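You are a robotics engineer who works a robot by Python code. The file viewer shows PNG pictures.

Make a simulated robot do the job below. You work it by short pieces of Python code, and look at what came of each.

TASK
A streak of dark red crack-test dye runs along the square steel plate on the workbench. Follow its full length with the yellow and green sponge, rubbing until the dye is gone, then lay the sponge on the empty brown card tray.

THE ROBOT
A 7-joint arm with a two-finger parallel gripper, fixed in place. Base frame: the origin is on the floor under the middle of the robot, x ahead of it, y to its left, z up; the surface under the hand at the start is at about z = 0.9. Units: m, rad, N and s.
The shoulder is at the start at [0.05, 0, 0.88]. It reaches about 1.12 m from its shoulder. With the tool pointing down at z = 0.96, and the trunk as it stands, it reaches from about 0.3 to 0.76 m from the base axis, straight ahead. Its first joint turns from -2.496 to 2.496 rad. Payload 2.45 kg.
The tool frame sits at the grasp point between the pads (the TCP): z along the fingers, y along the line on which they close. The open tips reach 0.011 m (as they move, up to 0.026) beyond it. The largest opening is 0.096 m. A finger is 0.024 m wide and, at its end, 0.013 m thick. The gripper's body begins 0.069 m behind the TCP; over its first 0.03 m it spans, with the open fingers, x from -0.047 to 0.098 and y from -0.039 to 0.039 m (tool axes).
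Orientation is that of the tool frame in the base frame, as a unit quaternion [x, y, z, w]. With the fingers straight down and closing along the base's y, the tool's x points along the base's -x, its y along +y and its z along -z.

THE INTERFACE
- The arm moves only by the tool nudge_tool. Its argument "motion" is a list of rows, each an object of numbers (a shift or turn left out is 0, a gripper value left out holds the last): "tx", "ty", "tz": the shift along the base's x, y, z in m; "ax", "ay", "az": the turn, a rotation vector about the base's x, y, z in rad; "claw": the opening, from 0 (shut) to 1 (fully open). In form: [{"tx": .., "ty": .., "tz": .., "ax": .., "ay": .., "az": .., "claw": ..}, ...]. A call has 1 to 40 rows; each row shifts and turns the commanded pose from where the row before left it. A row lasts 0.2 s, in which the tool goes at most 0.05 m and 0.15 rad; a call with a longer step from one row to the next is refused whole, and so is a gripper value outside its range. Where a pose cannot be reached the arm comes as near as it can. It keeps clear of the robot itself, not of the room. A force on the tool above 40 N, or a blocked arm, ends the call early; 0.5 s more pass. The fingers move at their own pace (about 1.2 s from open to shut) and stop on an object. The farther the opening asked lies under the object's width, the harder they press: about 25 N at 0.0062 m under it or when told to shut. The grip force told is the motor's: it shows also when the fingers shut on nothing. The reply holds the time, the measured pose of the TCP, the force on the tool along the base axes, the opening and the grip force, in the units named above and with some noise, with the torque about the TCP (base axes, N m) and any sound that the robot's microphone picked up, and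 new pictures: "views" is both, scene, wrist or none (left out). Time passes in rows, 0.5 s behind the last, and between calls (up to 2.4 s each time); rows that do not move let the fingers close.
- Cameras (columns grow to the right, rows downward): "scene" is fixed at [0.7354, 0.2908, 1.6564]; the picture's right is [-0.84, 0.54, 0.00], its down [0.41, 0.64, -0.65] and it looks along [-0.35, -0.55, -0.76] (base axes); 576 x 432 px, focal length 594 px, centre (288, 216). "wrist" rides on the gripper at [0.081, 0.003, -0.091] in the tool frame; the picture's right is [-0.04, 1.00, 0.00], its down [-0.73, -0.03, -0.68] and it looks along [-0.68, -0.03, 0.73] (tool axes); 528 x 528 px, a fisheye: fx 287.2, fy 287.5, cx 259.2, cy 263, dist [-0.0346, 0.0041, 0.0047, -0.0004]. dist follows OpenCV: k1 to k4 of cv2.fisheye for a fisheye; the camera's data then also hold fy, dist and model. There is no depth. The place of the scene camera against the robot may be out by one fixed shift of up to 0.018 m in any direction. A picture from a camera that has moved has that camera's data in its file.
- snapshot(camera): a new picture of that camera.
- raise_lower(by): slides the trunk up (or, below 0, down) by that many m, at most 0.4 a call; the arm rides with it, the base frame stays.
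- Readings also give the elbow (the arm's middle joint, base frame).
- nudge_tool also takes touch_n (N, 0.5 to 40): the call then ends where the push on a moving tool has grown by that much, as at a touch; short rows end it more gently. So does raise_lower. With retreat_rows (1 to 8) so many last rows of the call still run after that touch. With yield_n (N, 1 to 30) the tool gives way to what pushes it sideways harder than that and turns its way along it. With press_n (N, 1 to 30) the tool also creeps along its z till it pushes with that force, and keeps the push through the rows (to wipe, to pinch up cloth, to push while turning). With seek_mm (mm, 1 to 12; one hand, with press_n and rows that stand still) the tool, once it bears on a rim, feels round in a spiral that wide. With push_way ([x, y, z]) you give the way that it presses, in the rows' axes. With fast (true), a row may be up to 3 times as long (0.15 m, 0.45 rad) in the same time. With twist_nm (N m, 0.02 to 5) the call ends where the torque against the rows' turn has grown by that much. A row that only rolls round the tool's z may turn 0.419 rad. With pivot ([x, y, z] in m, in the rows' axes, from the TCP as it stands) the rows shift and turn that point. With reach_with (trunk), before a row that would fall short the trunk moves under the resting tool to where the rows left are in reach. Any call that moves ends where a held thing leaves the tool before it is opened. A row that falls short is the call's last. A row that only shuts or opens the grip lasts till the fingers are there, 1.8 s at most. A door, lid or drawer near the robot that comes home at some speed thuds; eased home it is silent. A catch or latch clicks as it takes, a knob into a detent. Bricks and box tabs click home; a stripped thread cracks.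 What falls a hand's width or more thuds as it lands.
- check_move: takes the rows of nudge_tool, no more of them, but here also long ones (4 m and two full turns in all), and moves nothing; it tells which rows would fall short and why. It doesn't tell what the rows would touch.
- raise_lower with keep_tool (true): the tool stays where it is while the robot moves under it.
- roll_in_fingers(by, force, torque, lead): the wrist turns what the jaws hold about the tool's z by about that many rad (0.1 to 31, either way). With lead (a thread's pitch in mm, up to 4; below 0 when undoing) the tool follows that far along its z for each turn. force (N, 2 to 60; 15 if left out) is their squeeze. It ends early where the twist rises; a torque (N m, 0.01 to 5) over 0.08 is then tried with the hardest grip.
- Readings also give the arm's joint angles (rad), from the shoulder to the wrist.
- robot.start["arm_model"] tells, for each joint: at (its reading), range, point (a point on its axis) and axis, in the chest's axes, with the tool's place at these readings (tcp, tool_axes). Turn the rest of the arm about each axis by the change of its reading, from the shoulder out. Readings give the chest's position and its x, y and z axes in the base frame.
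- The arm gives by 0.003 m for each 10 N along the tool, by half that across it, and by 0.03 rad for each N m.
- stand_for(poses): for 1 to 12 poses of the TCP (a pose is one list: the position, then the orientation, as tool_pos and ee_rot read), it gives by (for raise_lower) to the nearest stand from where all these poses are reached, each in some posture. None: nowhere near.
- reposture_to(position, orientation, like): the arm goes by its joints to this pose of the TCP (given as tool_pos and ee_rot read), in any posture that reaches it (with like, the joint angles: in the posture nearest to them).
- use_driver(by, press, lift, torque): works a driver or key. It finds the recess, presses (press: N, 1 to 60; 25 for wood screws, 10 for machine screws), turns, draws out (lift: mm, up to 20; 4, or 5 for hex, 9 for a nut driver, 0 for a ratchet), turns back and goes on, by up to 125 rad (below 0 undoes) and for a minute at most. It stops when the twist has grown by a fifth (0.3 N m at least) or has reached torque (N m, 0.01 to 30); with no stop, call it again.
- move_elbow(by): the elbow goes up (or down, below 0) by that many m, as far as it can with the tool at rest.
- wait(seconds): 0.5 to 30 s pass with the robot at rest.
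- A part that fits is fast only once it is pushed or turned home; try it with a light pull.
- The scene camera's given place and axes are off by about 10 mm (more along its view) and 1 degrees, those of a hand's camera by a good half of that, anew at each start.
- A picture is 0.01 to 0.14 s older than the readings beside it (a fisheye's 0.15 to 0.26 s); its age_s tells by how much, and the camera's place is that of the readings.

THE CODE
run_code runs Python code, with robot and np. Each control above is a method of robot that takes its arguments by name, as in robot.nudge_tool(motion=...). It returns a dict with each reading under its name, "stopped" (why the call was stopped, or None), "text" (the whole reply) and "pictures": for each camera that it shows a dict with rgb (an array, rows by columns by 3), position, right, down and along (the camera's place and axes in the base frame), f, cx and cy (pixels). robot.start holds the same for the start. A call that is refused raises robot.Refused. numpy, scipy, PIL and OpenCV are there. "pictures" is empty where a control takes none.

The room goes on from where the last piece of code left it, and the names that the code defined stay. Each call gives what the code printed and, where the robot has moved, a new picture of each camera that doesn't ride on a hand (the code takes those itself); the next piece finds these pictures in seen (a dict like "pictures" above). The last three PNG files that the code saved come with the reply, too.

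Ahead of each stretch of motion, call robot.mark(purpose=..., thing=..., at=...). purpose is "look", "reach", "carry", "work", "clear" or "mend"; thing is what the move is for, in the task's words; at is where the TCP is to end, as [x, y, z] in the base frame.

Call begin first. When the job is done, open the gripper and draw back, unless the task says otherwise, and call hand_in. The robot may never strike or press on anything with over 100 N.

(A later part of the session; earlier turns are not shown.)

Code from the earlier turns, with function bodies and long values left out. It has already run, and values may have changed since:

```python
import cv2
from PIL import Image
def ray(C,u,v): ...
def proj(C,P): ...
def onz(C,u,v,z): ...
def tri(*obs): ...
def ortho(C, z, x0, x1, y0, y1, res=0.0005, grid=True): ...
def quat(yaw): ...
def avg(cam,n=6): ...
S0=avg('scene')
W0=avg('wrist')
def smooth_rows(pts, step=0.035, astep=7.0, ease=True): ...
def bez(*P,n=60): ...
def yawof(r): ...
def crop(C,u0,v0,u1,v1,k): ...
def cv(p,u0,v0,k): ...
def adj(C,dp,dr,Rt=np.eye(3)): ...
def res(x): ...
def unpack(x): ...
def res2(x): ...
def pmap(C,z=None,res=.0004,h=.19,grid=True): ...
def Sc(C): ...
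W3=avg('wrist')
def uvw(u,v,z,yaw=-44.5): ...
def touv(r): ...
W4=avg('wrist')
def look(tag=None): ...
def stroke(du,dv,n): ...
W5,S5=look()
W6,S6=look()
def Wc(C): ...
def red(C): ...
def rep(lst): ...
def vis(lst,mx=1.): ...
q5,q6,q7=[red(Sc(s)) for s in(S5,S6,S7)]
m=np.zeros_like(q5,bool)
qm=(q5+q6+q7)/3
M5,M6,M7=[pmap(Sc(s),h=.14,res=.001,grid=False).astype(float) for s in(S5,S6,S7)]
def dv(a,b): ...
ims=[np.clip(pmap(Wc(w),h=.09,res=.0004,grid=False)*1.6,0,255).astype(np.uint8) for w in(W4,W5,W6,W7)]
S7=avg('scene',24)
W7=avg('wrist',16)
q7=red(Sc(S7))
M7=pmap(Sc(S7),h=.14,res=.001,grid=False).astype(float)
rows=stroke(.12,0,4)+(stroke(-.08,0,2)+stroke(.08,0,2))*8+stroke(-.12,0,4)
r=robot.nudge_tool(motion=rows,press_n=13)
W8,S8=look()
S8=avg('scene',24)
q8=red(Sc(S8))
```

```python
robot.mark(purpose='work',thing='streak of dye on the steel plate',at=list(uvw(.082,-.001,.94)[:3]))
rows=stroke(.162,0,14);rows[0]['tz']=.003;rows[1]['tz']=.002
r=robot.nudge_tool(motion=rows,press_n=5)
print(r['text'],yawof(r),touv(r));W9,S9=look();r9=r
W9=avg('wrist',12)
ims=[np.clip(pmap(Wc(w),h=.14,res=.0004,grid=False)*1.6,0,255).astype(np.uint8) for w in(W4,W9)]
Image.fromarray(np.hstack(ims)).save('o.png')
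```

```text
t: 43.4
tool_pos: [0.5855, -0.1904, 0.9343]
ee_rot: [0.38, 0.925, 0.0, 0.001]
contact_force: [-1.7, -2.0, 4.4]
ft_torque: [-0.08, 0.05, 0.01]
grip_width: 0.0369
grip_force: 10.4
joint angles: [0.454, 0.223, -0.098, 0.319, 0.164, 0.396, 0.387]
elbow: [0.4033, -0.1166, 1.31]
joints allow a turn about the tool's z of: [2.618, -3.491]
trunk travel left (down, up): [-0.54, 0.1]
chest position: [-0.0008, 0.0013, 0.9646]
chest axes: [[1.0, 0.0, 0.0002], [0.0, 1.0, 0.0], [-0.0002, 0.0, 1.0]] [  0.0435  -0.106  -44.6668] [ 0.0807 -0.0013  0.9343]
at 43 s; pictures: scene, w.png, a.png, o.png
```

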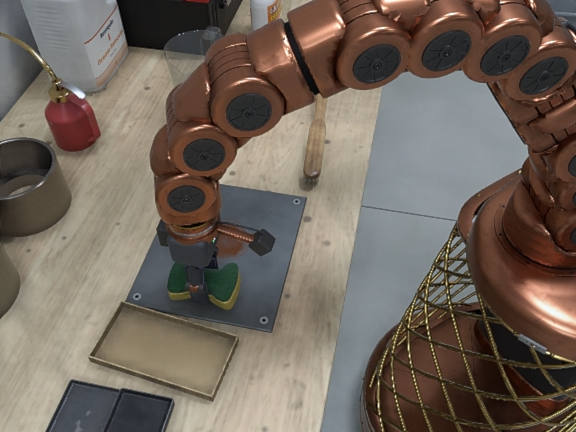

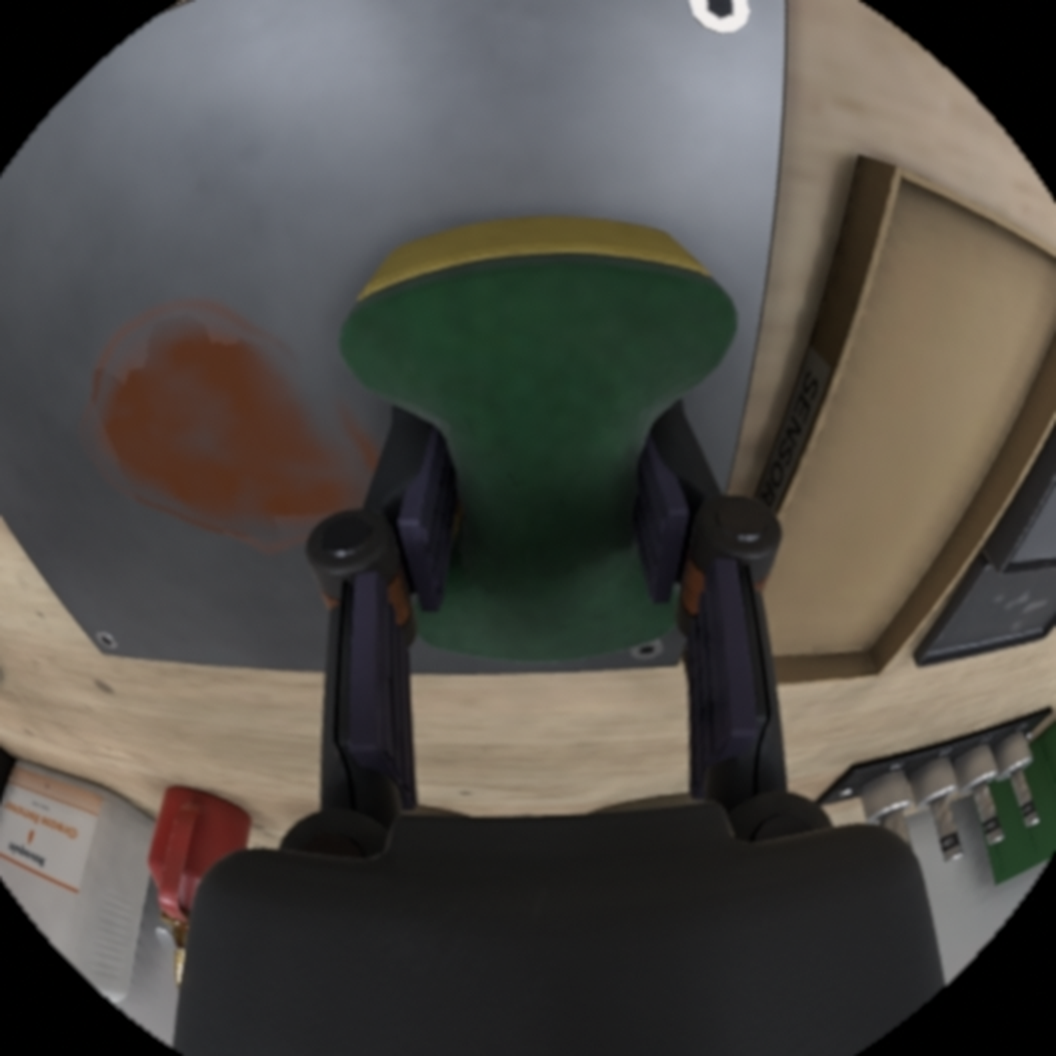

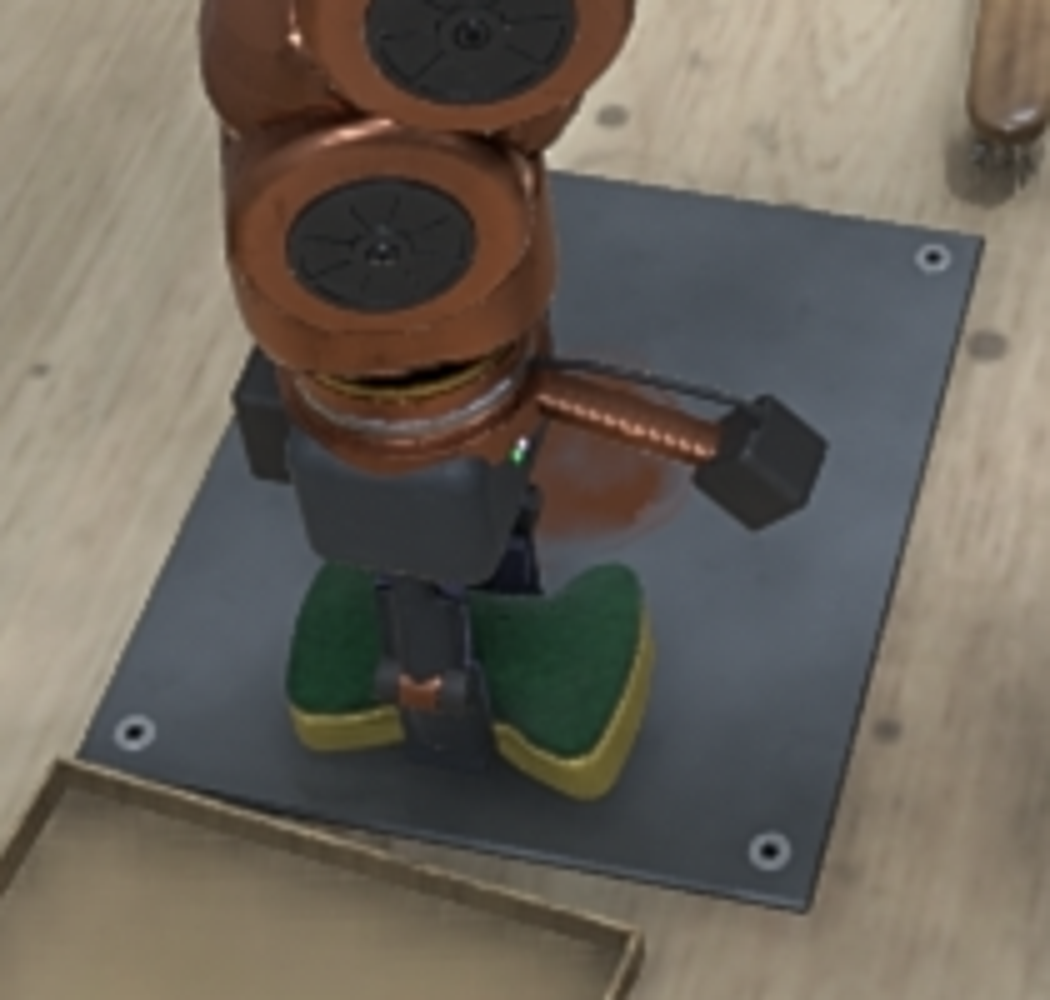

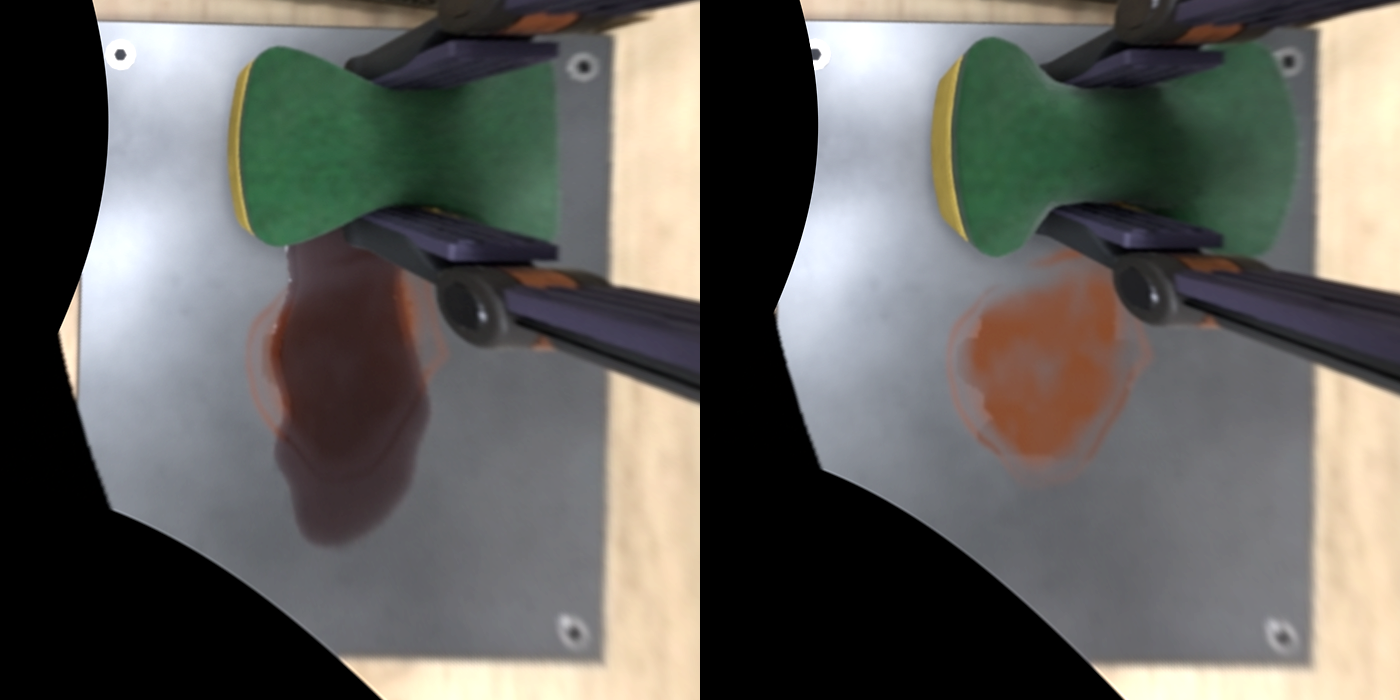

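```python
robot.mark(purpose='mend',thing='yellow and green sponge',at=list(uvw(.081,-.001,.945)[:3]))
r=robot.nudge_tool(motion=[dict(claw=.74),dict(tz=.006),dict(tz=.005),dict(claw=.2)])
print(r['text'],yawof(r),touv(r));W10,S10=look()
```

```text
t: 46.7
tool_pos: [0.5858, -0.1879, 0.9459]
ee_rot: [0.38, 0.925, 0.0, 0.003]
contact_force: [-1.2, 0.6, 7.8]
ft_torque: [0.0, 0.04, 0.0]
grip_width: 0.0264
grip_force: 16.4
joint angles: [0.45, 0.218, -0.098, 0.318, 0.166, 0.403, 0.389]
elbow: [0.3999, -0.1101, 1.3114]
joints allow a turn about the tool's z of: [2.618, -3.491]
trunk travel left (down, up): [-0.539, 0.101]
chest position: [-0.0009, 0.0014, 0.9646]
chest axes: [[1.0, 0.0, 0.0003], [0.0, 1.0, -0.0001], [-0.0003, 0.0001, 1.0]] [  0.1306  -0.318  -44.6671] [0.0827 0.0002 0.9459]
at 47 s; pictures: scene, w.png, a.png
```

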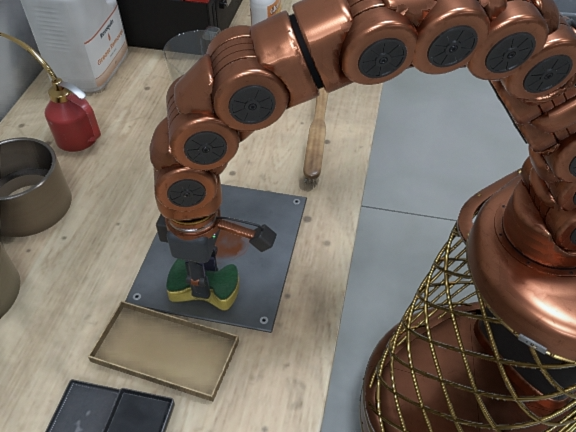

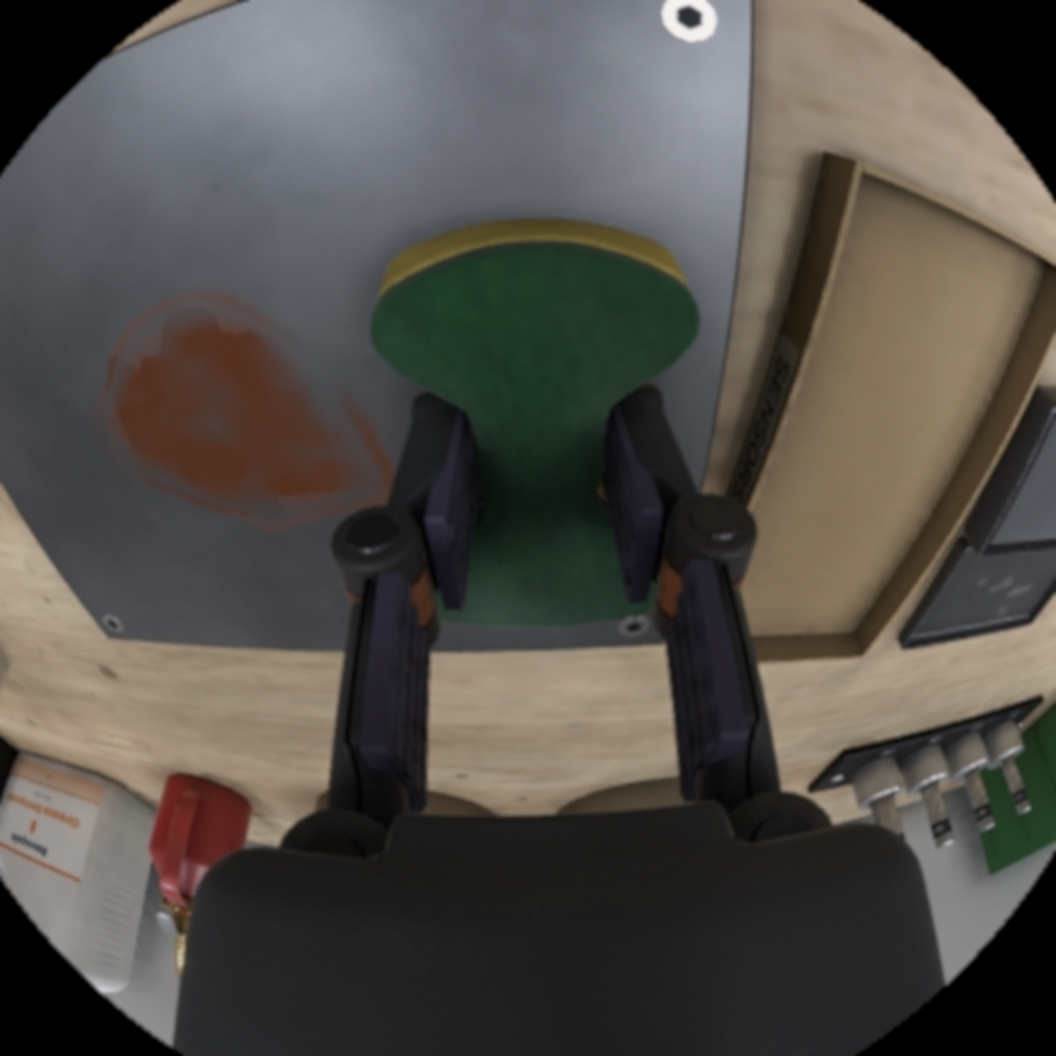

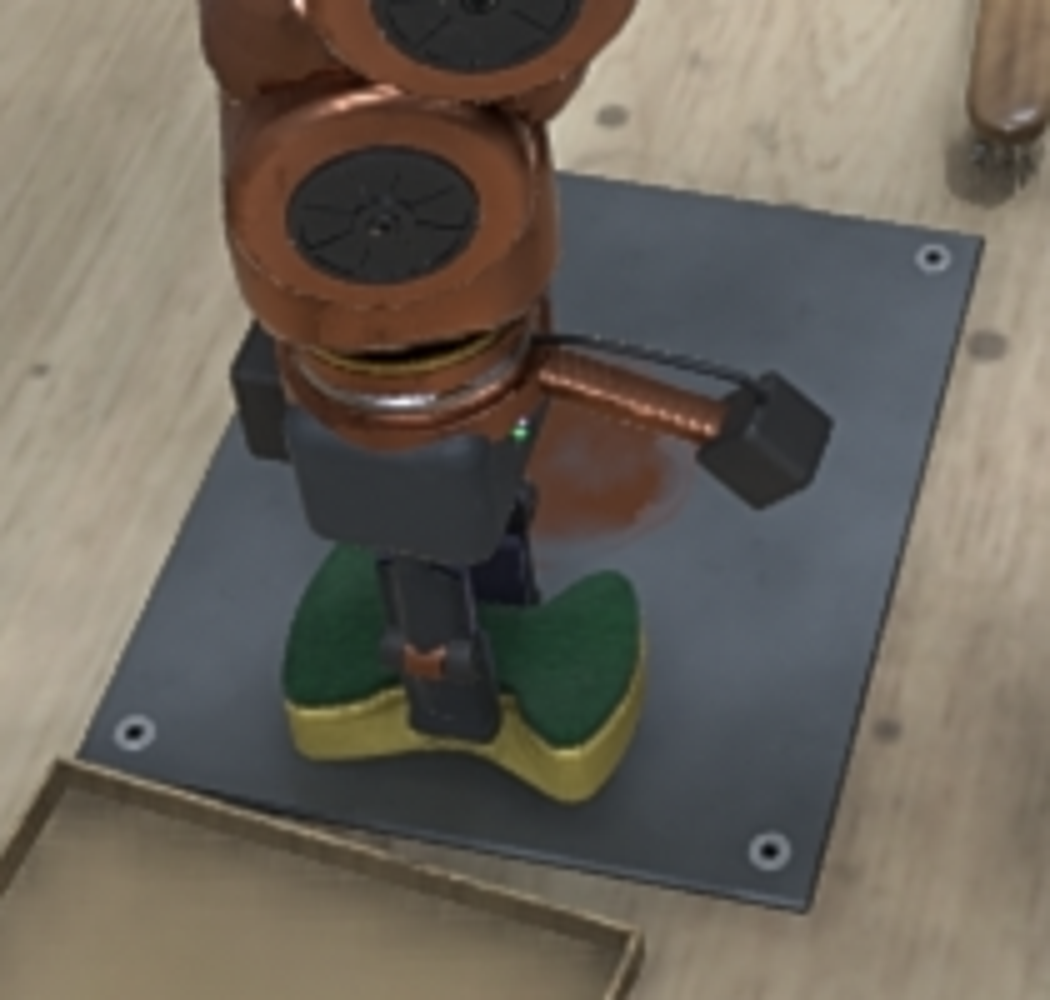

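```python
robot.mark(purpose='work',thing='streak of dye on the steel plate',at=list(uvw(-.08,-.001,.938)[:3]))
rows=stroke(-.128,0,8)+stroke(.09,0,5)+stroke(-.09,0,5)+stroke(.09,0,5)+stroke(-.125,0,7)
r=robot.nudge_tool(motion=rows,press_n=17)
print(r['text'],yawof(r),touv(r));W11,S11=look()
S11=avg('scene',24);q11=red(Sc(S11))
rep([Sc(S8),Sc(S11)]);rep([Wc(W8),Wc(W11)])
Image.fromarray(np.hstack([dv(q8,q11),cv2.resize(np.clip(q11*200+30,0,255).astype(np.uint8),None,fx=2,fy=2)])).save('o.png')
```

```text
t: 53.2
tool_pos: [0.4723, -0.3009, 0.9376]
ee_rot: [0.378, 0.926, 0.004, 0.004]
contact_force: [4.6, 5.5, 15.5]
ft_torque: [0.2, -0.21, -0.02]
grip_width: 0.0248
grip_force: 21.6
joint angles: [0.621, 0.178, 0.005, 0.386, 0.0, 0.353, 0.15]
elbow: [0.3229, -0.1982, 1.3314]
joints allow a turn about the tool's z of: [3.142, -3.491]
trunk travel left (down, up): [-0.539, 0.101]
chest position: [-0.0008, 0.0018, 0.9646]
chest axes: [[1.0, 0.0, 0.0001], [0.0, 1.0, -0.0006], [-0.0001, 0.0006, 1.0]] [  0.5975  -0.2511 -44.4126] [-0.0775  0.0019  0.9376]
[0.4415, 0.2557, 0.6659, 0.3819, -0.0227]
[0.2846, 0.1747, 0.4112, 0.2546, -0.026]
[0.3699, 0.1821, 0.5371, 0.3607, 0.03]
[0.2796, 0.1558, 0.3762, 0.2853, 0.0261]
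at 53 s; pictures: scene, w.png, a.png, o.png
```

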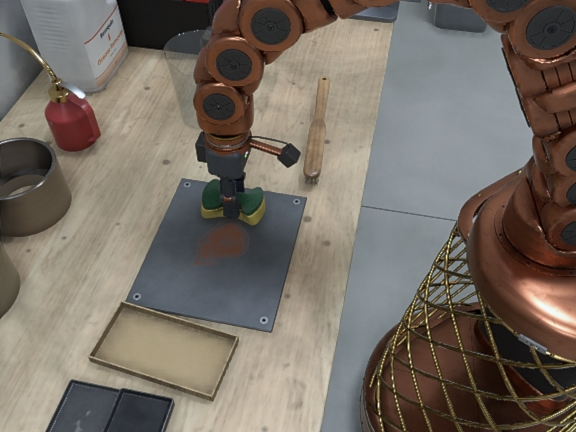

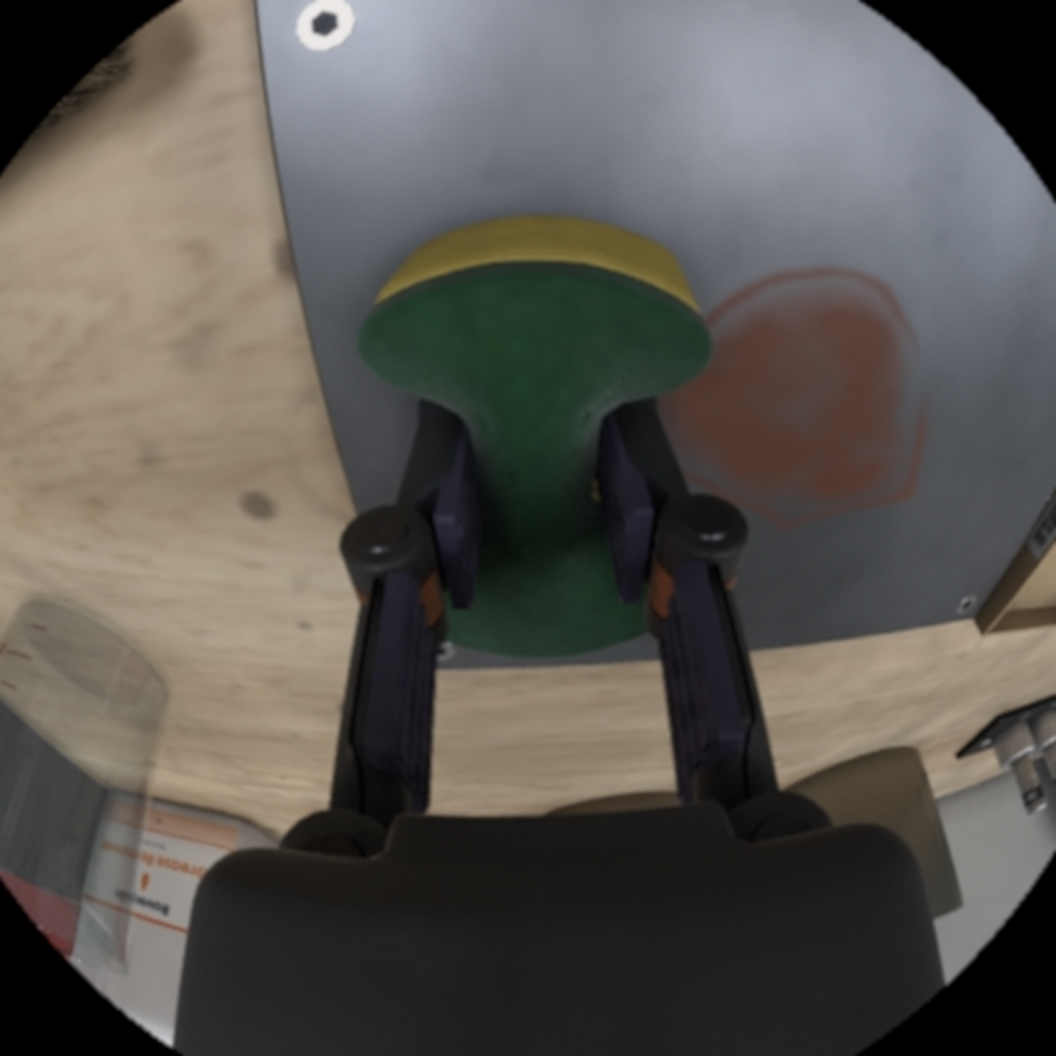

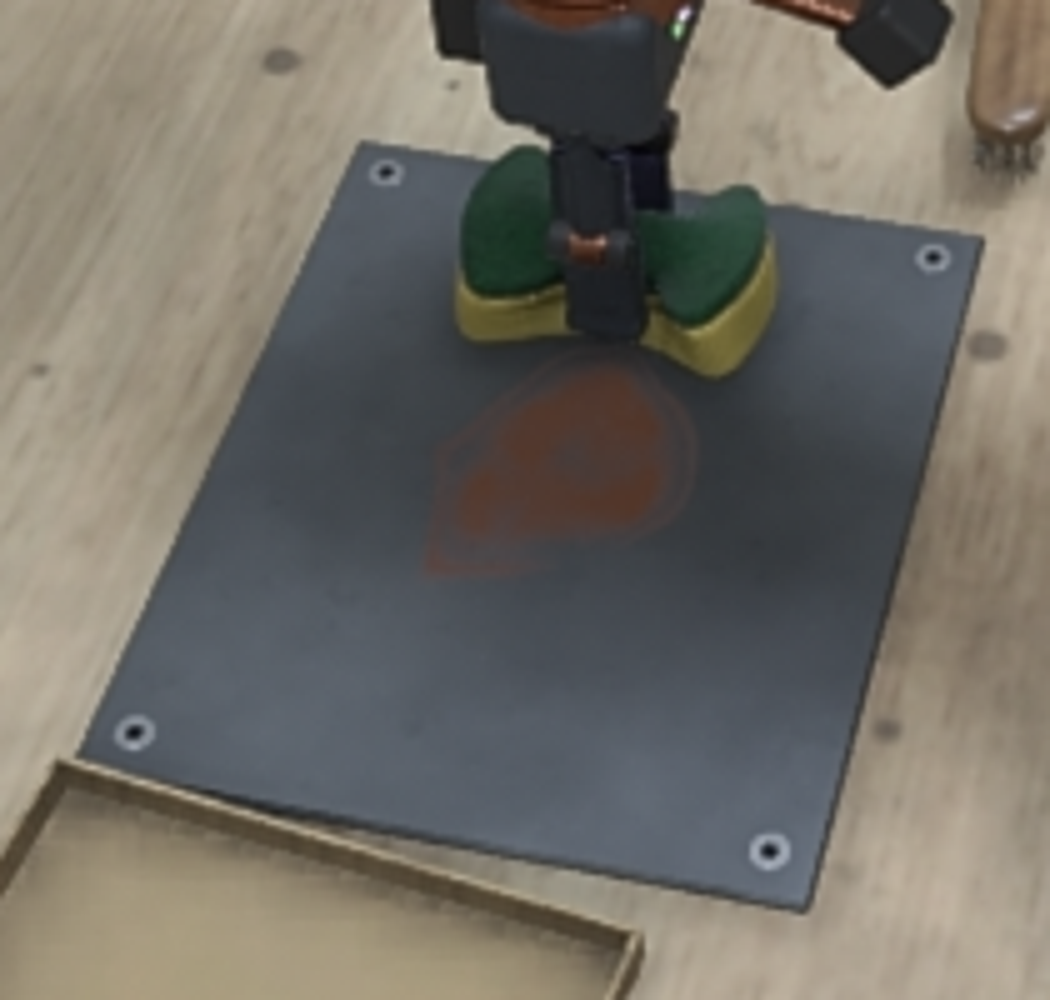

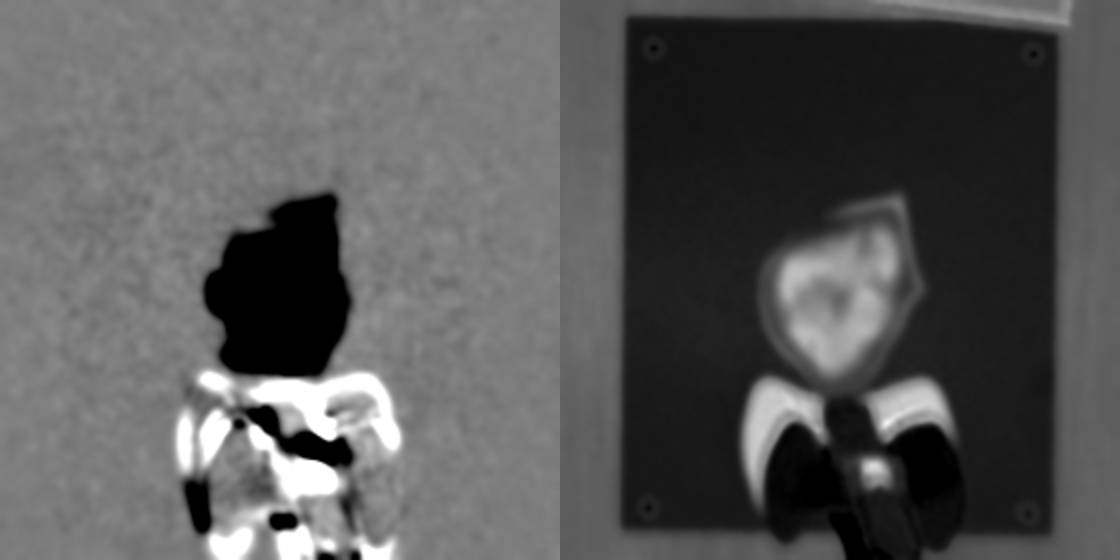

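```python
robot.mark(purpose='work',thing='streak of dye on the steel plate',at=list(uvw(-.08,-.001,.938)[:3]))
rows=stroke(.132,-.002,5)+(stroke(-.11,0,5)+stroke(.11,0,5))*3+stroke(-.132,0,5)
r=robot.nudge_tool(motion=rows,press_n=17)
print(r['text'],yawof(r),touv(r));W12,S12=look()
S12=avg('scene',24);q12=red(Sc(S12))
rep([Sc(S11),Sc(S12)]);rep([Wc(W11),Wc(W12)])
Image.fromarray(np.hstack([dv(q11,q12),cv2.resize(np.clip(q12*200+30,0,255).astype(np.uint8),None,fx=2,fy=2)])).save('o.png')
```

```text
t: 61.6
tool_pos: [0.4745, -0.3034, 0.9366]
ee_rot: [0.379, 0.925, 0.005, 0.004]
contact_force: [5.3, 4.9, 16.4]
ft_torque: [0.2, -0.16, 0.0]
grip_width: 0.0252
grip_force: 21.2
joint angles: [0.609, 0.18, 0.021, 0.384, -0.026, 0.354, 0.162]
elbow: [0.3219, -0.2021, 1.3289]
joints allow a turn about the tool's z of: [3.142, -3.491]
trunk travel left (down, up): [-0.539, 0.101]
chest position: [-0.0009, 0.0017, 0.9646]
chest axes: [[1.0, 0.0001, 0.0002], [-0.0001, 1.0, -0.0005], [-0.0002, 0.0005, 1.0]] [  0.7042  -0.207  -44.562 ] [-0.0777 -0.0014  0.9366]
[0.2846, 0.1747, 0.4112, 0.2546, -0.026]
[0.2868, 0.1766, 0.4129, 0.2573, -0.0238]
[0.2796, 0.1558, 0.3762, 0.2853, 0.0261]
[0.2636, 0.152, 0.3519, 0.2677, 0.0255]
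at 62 s; pictures: scene, w.png, a.png, o.png
```

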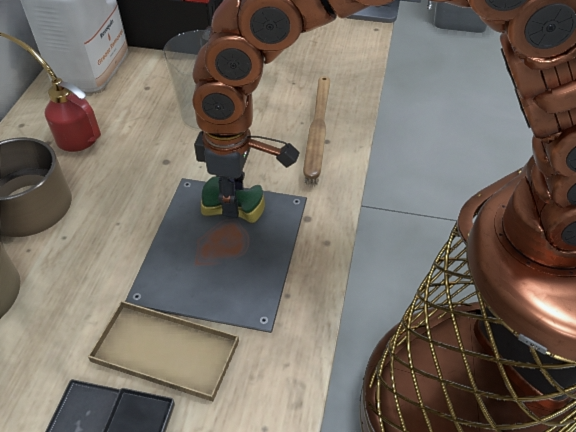

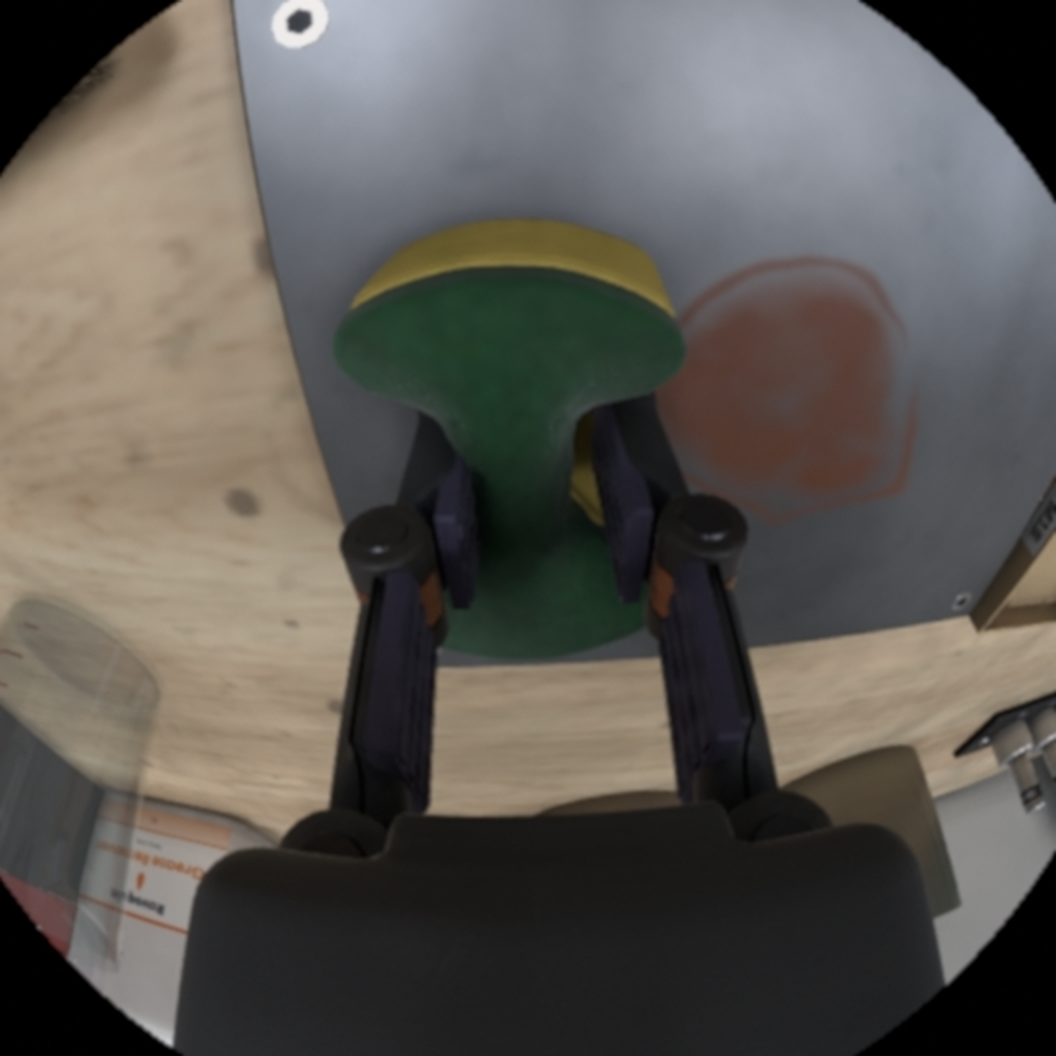

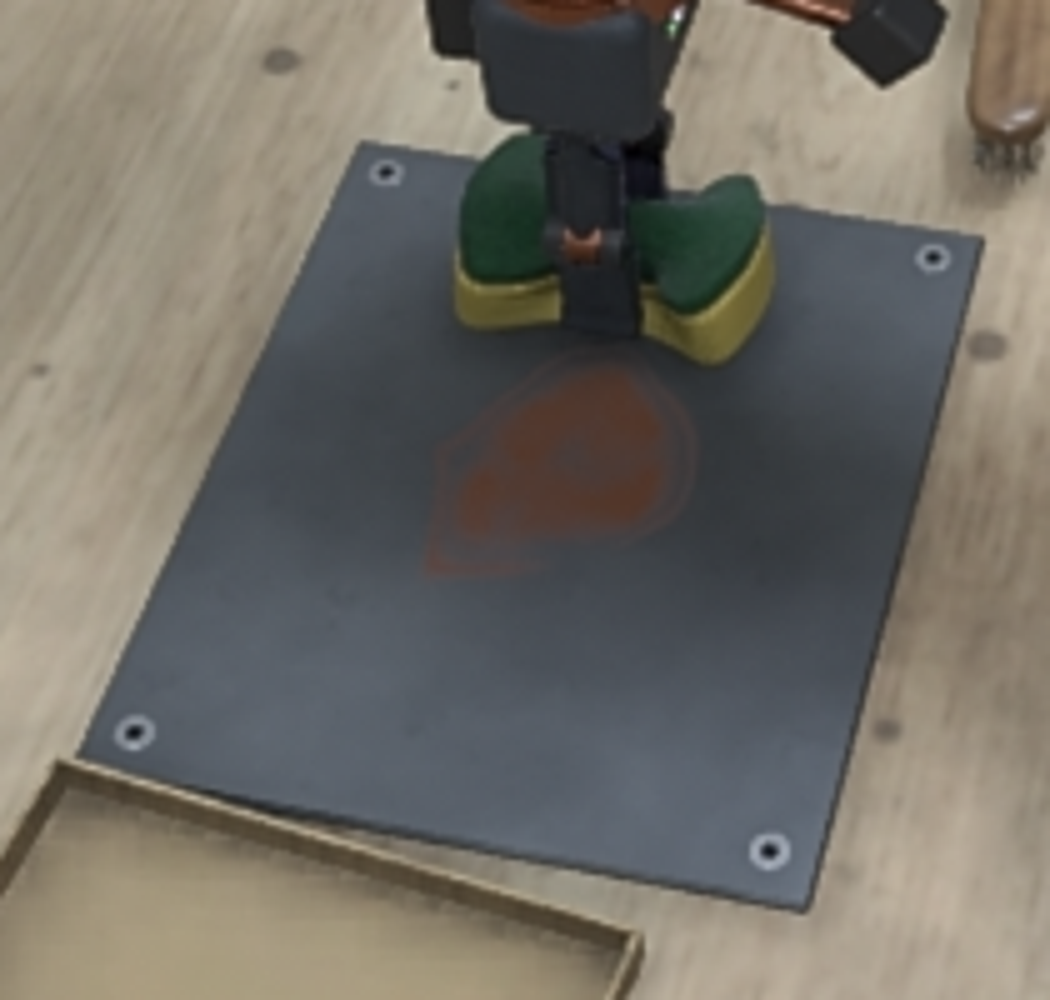

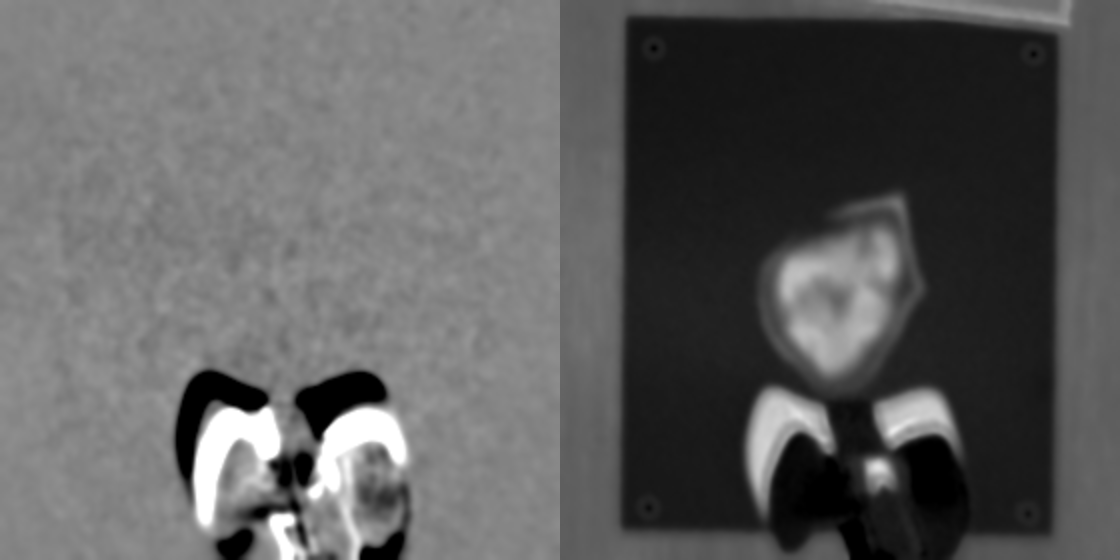

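```python
M0,M8,M11,M12=[pmap(Sc(s),h=.14,res=.001,grid=False).astype(float) for s in(S0,S8,S11,S12)]
q0=red(Sc(S0))
m=np.zeros_like(q5,bool);m[85:175,116:162]=True
for a,b in[(-1,.03),(.03,.15),(.15,.3),(.3,.5),(.5,.7),(.7,.9),(.9,1.05),(1.05,2)]:
    k=m&(q8>a)&(q8<=b);print(a,b,k.sum(),[round(float(q[k].mean()),3) for q in(q8,q11,q12)],round(q12[k].mean()/q8[k].mean(),3),[M[k].mean(0).round(1) for M in(M8,M12)])
for c in range(94,190,2): print(round(.14-c*.001,3),[round(float(q[140:152,c:c+2].mean()),3) for q in(q0,q5,q7,q8,q11,q12)])
ims=[np.clip(pmap(Wc(w),h=.07,res=.0003,grid=False)*1.6,0,255).astype(np.uint8) for w in(W4,W9,W10,W5,W8,W12)]
Image.fromarray(np.vstack([np.hstack(ims[:3]),np.hstack(ims[3:])])).save('a.png')
ims=[np.clip(pmap(Sc(w),h=.07,res=.0003,grid=False)*2.,0,255).astype(np.uint8) for w in(S0,S5,S7,S8,S11,S12)]
Image.fromarray(np.vstack([np.hstack(ims[:3]),np.hstack(ims[3:])])).save('b.png')
```

```text
-1 0.03 878 [-0.01, -0.015, -0.013] 1.329 [array([67.7, 72.6, 78.6]), array([70.1, 75.4, 81.8])]
0.03 0.15 180 [0.084, 0.042, 0.041] 0.49 [array([65.8, 66.2, 69.8]), array([67.6, 70.2, 74.9])]
0.15 0.3 224 [0.236, 0.131, 0.133] 0.564 [array([71.1, 64.1, 64.6]), array([72.6, 70.2, 73.2])]
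0.3 0.5 285 [0.389, 0.226, 0.228] 0.586 [array([74.6, 60.7, 57.7]), array([76.1, 68.4, 69.4])]
0.5 0.7 230 [0.616, 0.357, 0.358] 0.582 [array([77.8, 56.2, 47.9]), array([76.2, 63.2, 61. ])]
0.7 0.9 723 [0.821, 0.494, 0.495] 0.604 [array([81.6, 53.7, 40.7]), array([77.6, 59.5, 54.1])]
0.9 1.05 1079 [0.976, 0.623, 0.625] 0.641 [array([84.9, 52.7, 36. ]), array([80.3, 57.4, 48.9])]
1.05 2 541 [1.092, 0.725, 0.726] 0.665 [array([86.7, 52. , 32.6]), array([81. , 55.3, 44.4])]
0.046 [0.011, 0.016, 0.017, 0.013, 0.013, 0.017]
0.044 [0.039, 0.042, 0.044, 0.039, 0.037, 0.043]
0.042 [0.105, 0.108, 0.11, 0.109, 0.109, 0.111]
0.04 [0.17, 0.187, 0.184, 0.185, 0.17, 0.17]
0.038 [0.202, 0.257, 0.255, 0.258, 0.185, 0.185]
0.036 [0.255, 0.384, 0.372, 0.377, 0.211, 0.21]
0.034 [0.378, 0.561, 0.548, 0.547, 0.29, 0.292]
0.032 [0.532, 0.753, 0.749, 0.742, 0.426, 0.426]
0.03 [0.686, 0.94, 0.936, 0.934, 0.587, 0.591]
0.028 [0.788, 1.059, 1.06, 1.058, 0.702, 0.708]
0.026 [0.799, 1.089, 1.086, 1.085, 0.724, 0.73]
0.024 [0.691, 1.057, 1.049, 1.047, 0.684, 0.685]
0.022 [0.556, 1.008, 0.998, 0.992, 0.629, 0.63]
0.02 [0.48, 0.97, 0.956, 0.954, 0.59, 0.592]
0.018 [0.442, 0.94, 0.93, 0.926, 0.566, 0.566]
0.016 [0.427, 0.916, 0.906, 0.897, 0.544, 0.549]
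0.014 [0.415, 0.89, 0.877, 0.867, 0.516, 0.524]
0.012 [0.398, 0.863, 0.845, 0.843, 0.491, 0.495]
0.01 [0.381, 0.845, 0.83, 0.824, 0.477, 0.477]
0.008 [0.371, 0.831, 0.816, 0.806, 0.467, 0.463]
0.006 [0.373, 0.805, 0.789, 0.787, 0.451, 0.444]
0.004 [0.374, 0.782, 0.764, 0.764, 0.437, 0.435]
0.002 [0.376, 0.775, 0.756, 0.754, 0.433, 0.438]
0.0 [0.382, 0.788, 0.771, 0.766, 0.442, 0.451]
-0.002 [0.393, 0.823, 0.805, 0.803, 0.471, 0.481]
-0.004 [0.404, 0.874, 0.859, 0.854, 0.519, 0.524]
-0.006 [0.426, 0.948, 0.928, 0.926, 0.586, 0.59]
-0.008 [0.436, 1.022, 1.002, 0.999, 0.653, 0.658]
-0.01 [0.439, 1.066, 1.04, 1.039, 0.689, 0.694]
-0.012 [0.45, 1.055, 1.034, 1.029, 0.687, 0.685]
-0.014 [0.456, 1.018, 1.0, 0.994, 0.662, 0.654]
-0.016 [0.461, 0.963, 0.941, 0.938, 0.613, 0.608]
-0.018 [0.458, 0.898, 0.871, 0.863, 0.554, 0.554]
-0.02 [0.457, 0.836, 0.809, 0.801, 0.502, 0.501]
-0.022 [0.47, 0.772, 0.742, 0.741, 0.451, 0.452]
-0.024 [0.463, 0.674, 0.643, 0.639, 0.382, 0.382]
-0.026 [0.412, 0.539, 0.511, 0.504, 0.292, 0.295]
-0.028 [0.318, 0.408, 0.38, 0.374, 0.212, 0.215]
-0.03 [0.235, 0.314, 0.286, 0.281, 0.163, 0.165]
-0.032 [0.193, 0.254, 0.24, 0.237, 0.157, 0.157]
-0.034 [0.191, 0.22, 0.222, 0.222, 0.179, 0.179]
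-0.036 [0.21, 0.209, 0.214, 0.216, 0.204, 0.205]
-0.038 [0.207, 0.194, 0.198, 0.199, 0.198, 0.202]
-0.04 [0.151, 0.139, 0.14, 0.14, 0.142, 0.149]
-0.042 [0.078, 0.065, 0.063, 0.064, 0.069, 0.073]
-0.044 [0.032, 0.019, 0.016, 0.021, 0.022, 0.025]
-0.046 [0.019, 0.005, 0.005, 0.008, 0.006, 0.01]
-0.048 [0.018, 0.004, 0.005, 0.009, 0.003, 0.011]
at 62 s; pictures: a.png, b.png
```

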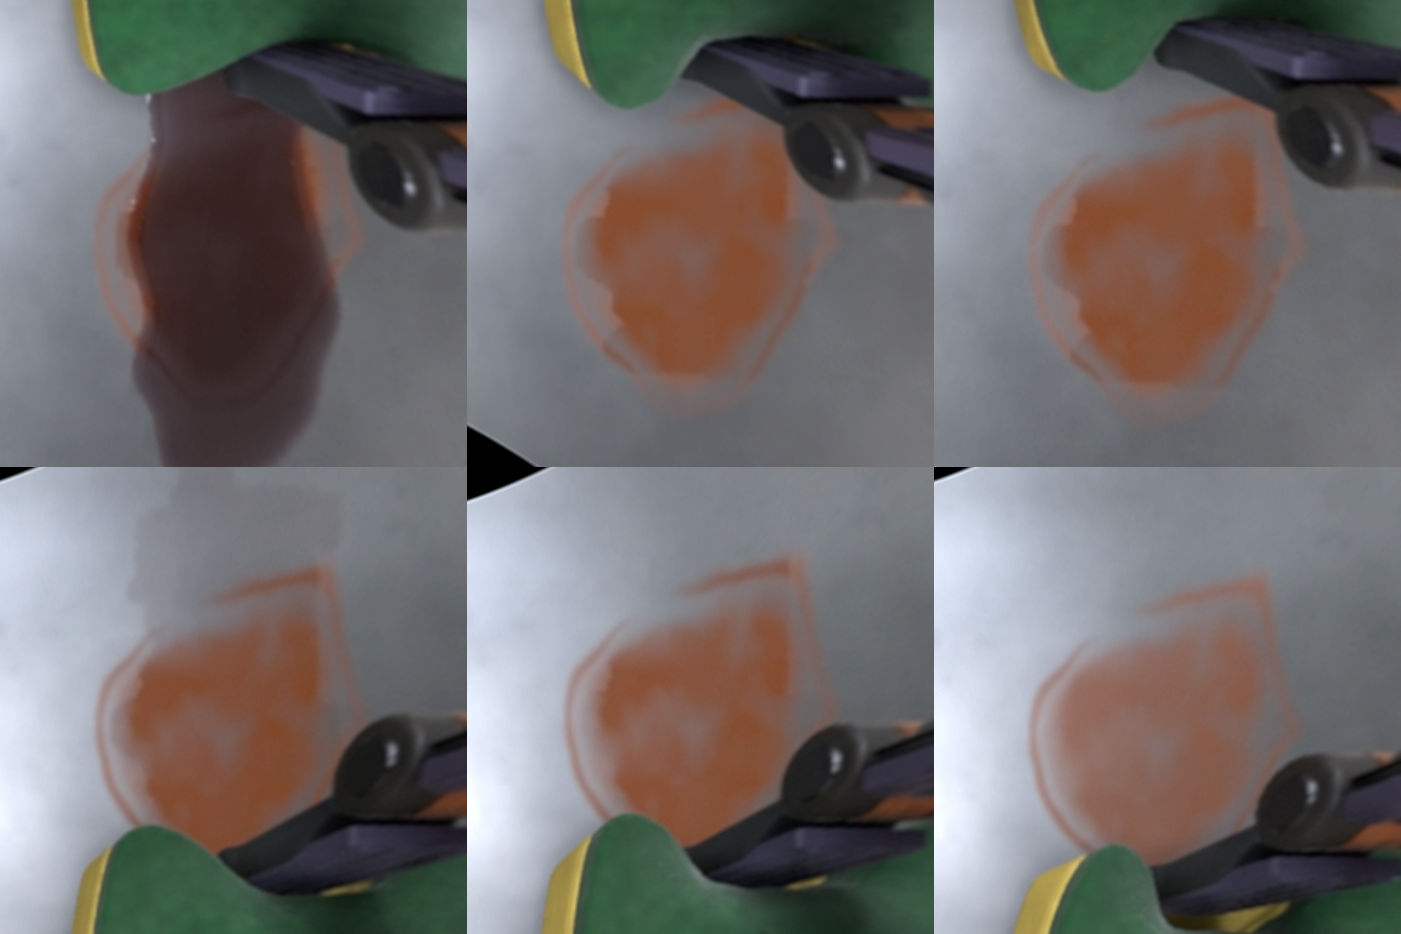

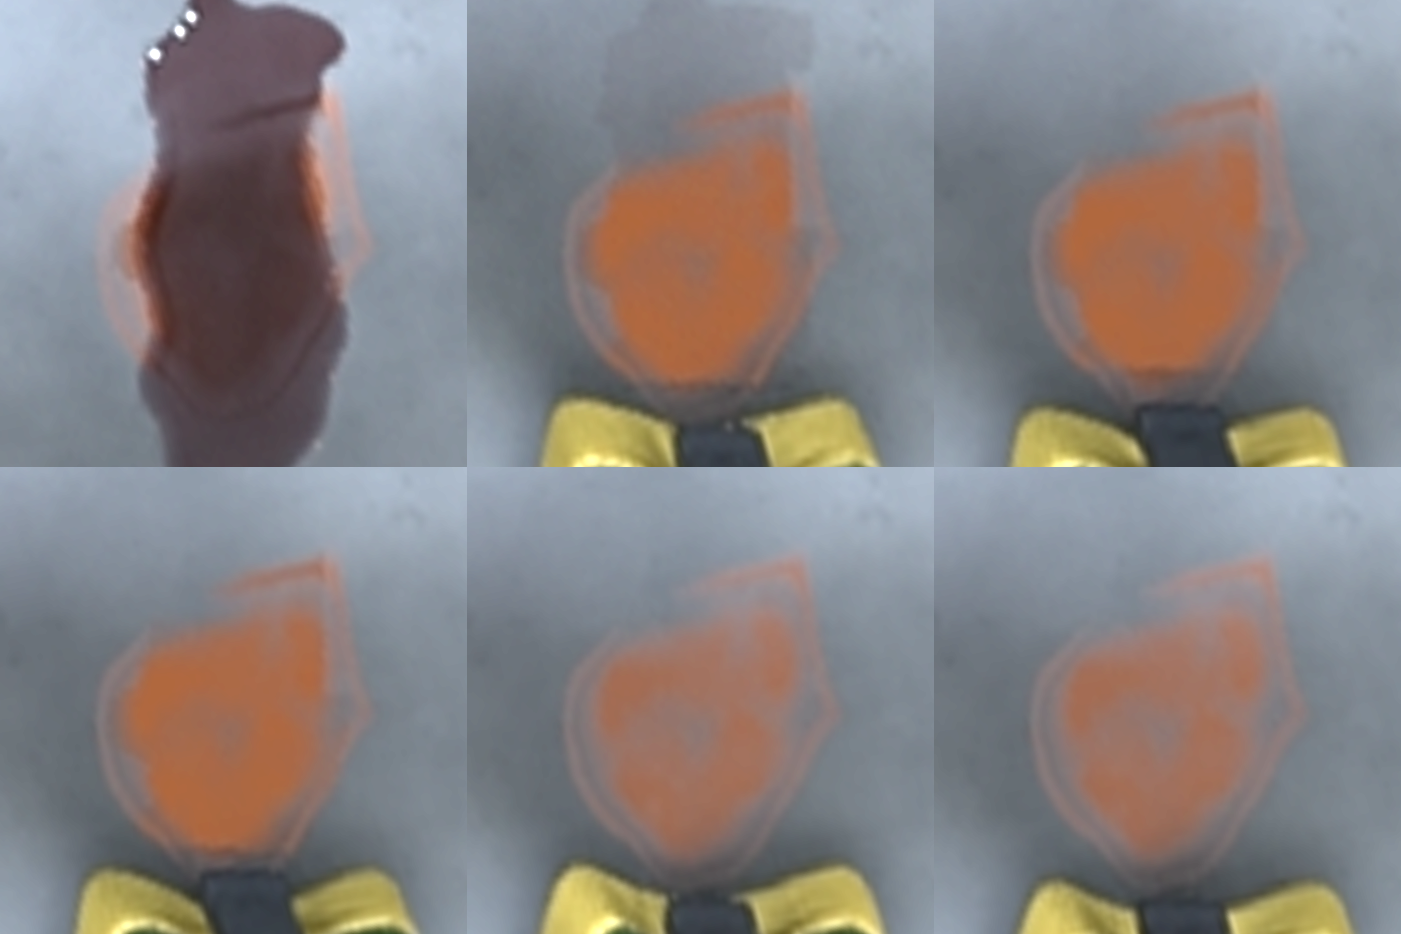

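```python
Sa=Sc(S0)
for a,b in[((712,797),(861,168)),((42,887),(862,653))]:
    print(tri((Sa,*cv(a,80,160,4.5)),(Wc(W10),*cv(b,0,0,2))))
print(tri((Sa,*cv((827,720),80,160,4.5)),(Wc(W10),*cv((689,17),0,0,2))),tri((Sa,*cv((256,614),80,160,4.5)),(Wc(W10),*cv((633,627),0,0,2))))
print(tri((Sa,*cv((712,797),80,160,4.5)),(Wc(W3),*cv((297,658),0,0,2))))
zr=.919
T=np.array([onz(Sa,*cv(a,80,160,4.5),zr) for a in[(190,640),(712,797),(597,1066),(42,887)]]);print(T,T.mean(0))
for i in range(4):
    e=T[(i+1)%4]-T[i];print(np.linalg.norm(e),np.degrees(np.arctan2(e[1],e[0])))
Image.fromarray(np.hstack([ortho(c,zr,.55,.82,-.27,0,.0004) for c in(Sc(S12),Wc(W10))])).save('o.png')
```

```text
(array([ 0.5888, -0.0907,  0.913 ]), [0.0006, 0.0006])
(array([ 0.7687, -0.1742,  0.9113]), [0.0001, 0.0001])
(array([ 0.5428, -0.098 ,  0.9049]), [0.0003, 0.0003]) (array([ 0.6761, -0.2334,  0.9039]), [0.0001, 0.0001])
(array([ 0.5853, -0.094 ,  0.9027]), [0.0017, 0.0017])
[[ 0.6988 -0.2251  0.919 ]
 [ 0.5896 -0.0871  0.919 ]
 [ 0.6586 -0.0316  0.919 ]
 [ 0.7685 -0.1693  0.919 ]] [ 0.6789 -0.1283  0.919 ]
0.17601156085341876 128.3368729278154
0.0885180339076491 38.842834459547305
0.17624309268987806 -51.42704696733913
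0.08924247305753269 -141.30896542493338
at 62 s; pictures: o.png
```

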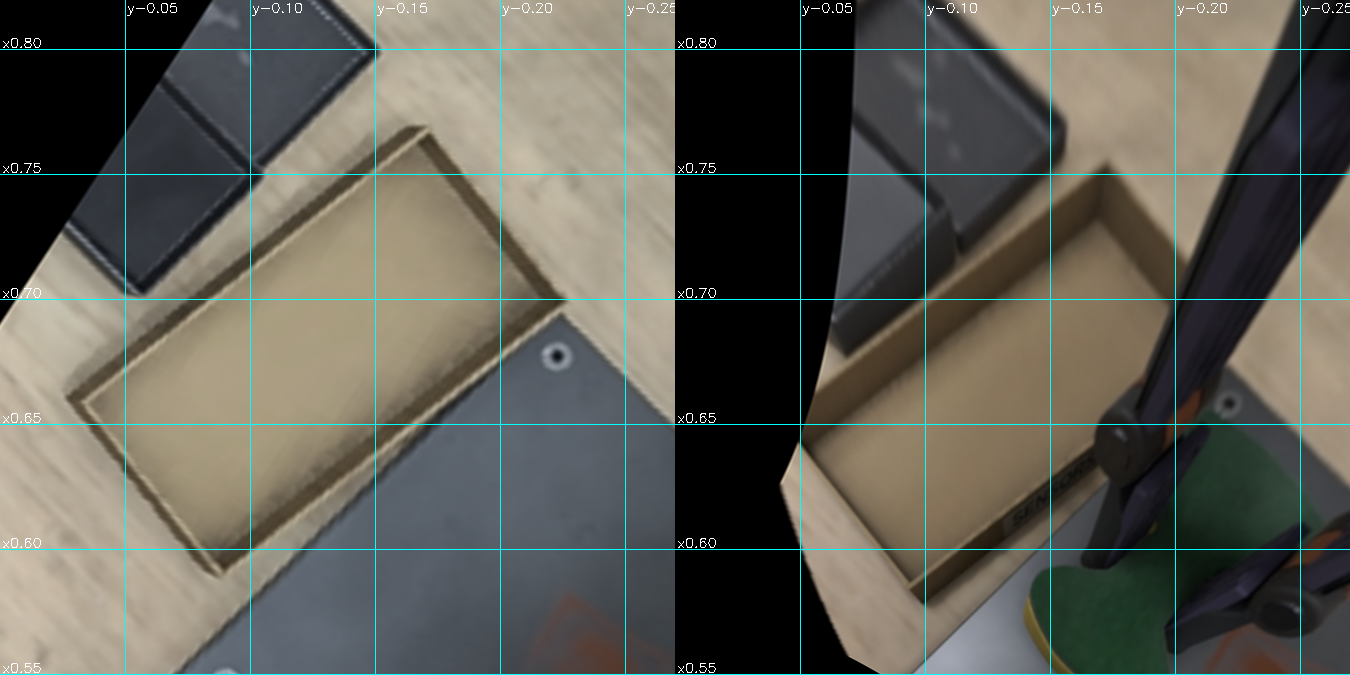

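```python
cur=np.r_[r['tool_pos'],yawof(r)[2]]
tgt=np.array([.6775,-.1325,.985,-51.5])
robot.mark(purpose='carry',thing='yellow and green sponge',at=[.6775,-.1325,.945])
rows=smooth_rows(bez(cur,cur+[0,0,.09,0],tgt+[-.02,-.02,.04,0],tgt),step=.032)
print(robot.check_move(motion=rows)['text'])
r=robot.nudge_tool(motion=rows)
print(len(rows),r['text'],yawof(r));W13,S13=look()
S13=avg('scene',16);W13=avg('wrist',12)
Image.fromarray(np.hstack([np.clip(pmap(c,h=.15,grid=False)*1.6,0,255).astype(np.uint8) for c in(Sc(S13),Wc(W13))])).save('o.png')
Image.fromarray(crop(S13,70,160,320,410,4)).save('a.png')
```

```text
every row is in reach
12 t: 64.6
tool_pos: [0.6727, -0.136, 0.9775]
ee_rot: [0.432, 0.902, 0.0, 0.001]
contact_force: [-0.2, 1.2, 0.5]
ft_torque: [-0.01, 0.03, 0.02]
grip_width: 0.0216
grip_force: 9.0
joint angles: [0.386, 0.29, -0.117, 0.18, 0.152, 0.515, 0.684]
elbow: [0.4511, -0.0868, 1.29]
joints allow a turn about the tool's z of: [2.269, -3.665]
trunk travel left (down, up): [-0.539, 0.101]
chest position: [-0.0006, 0.0013, 0.9646]
chest axes: [[1.0, 0.0, -0.0001], [0.0, 1.0, 0.0], [0.0001, 0.0, 1.0]] [  0.0495  -0.1033 -51.1829]
at 65 s; pictures: scene, w.png, o.png, a.png
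```

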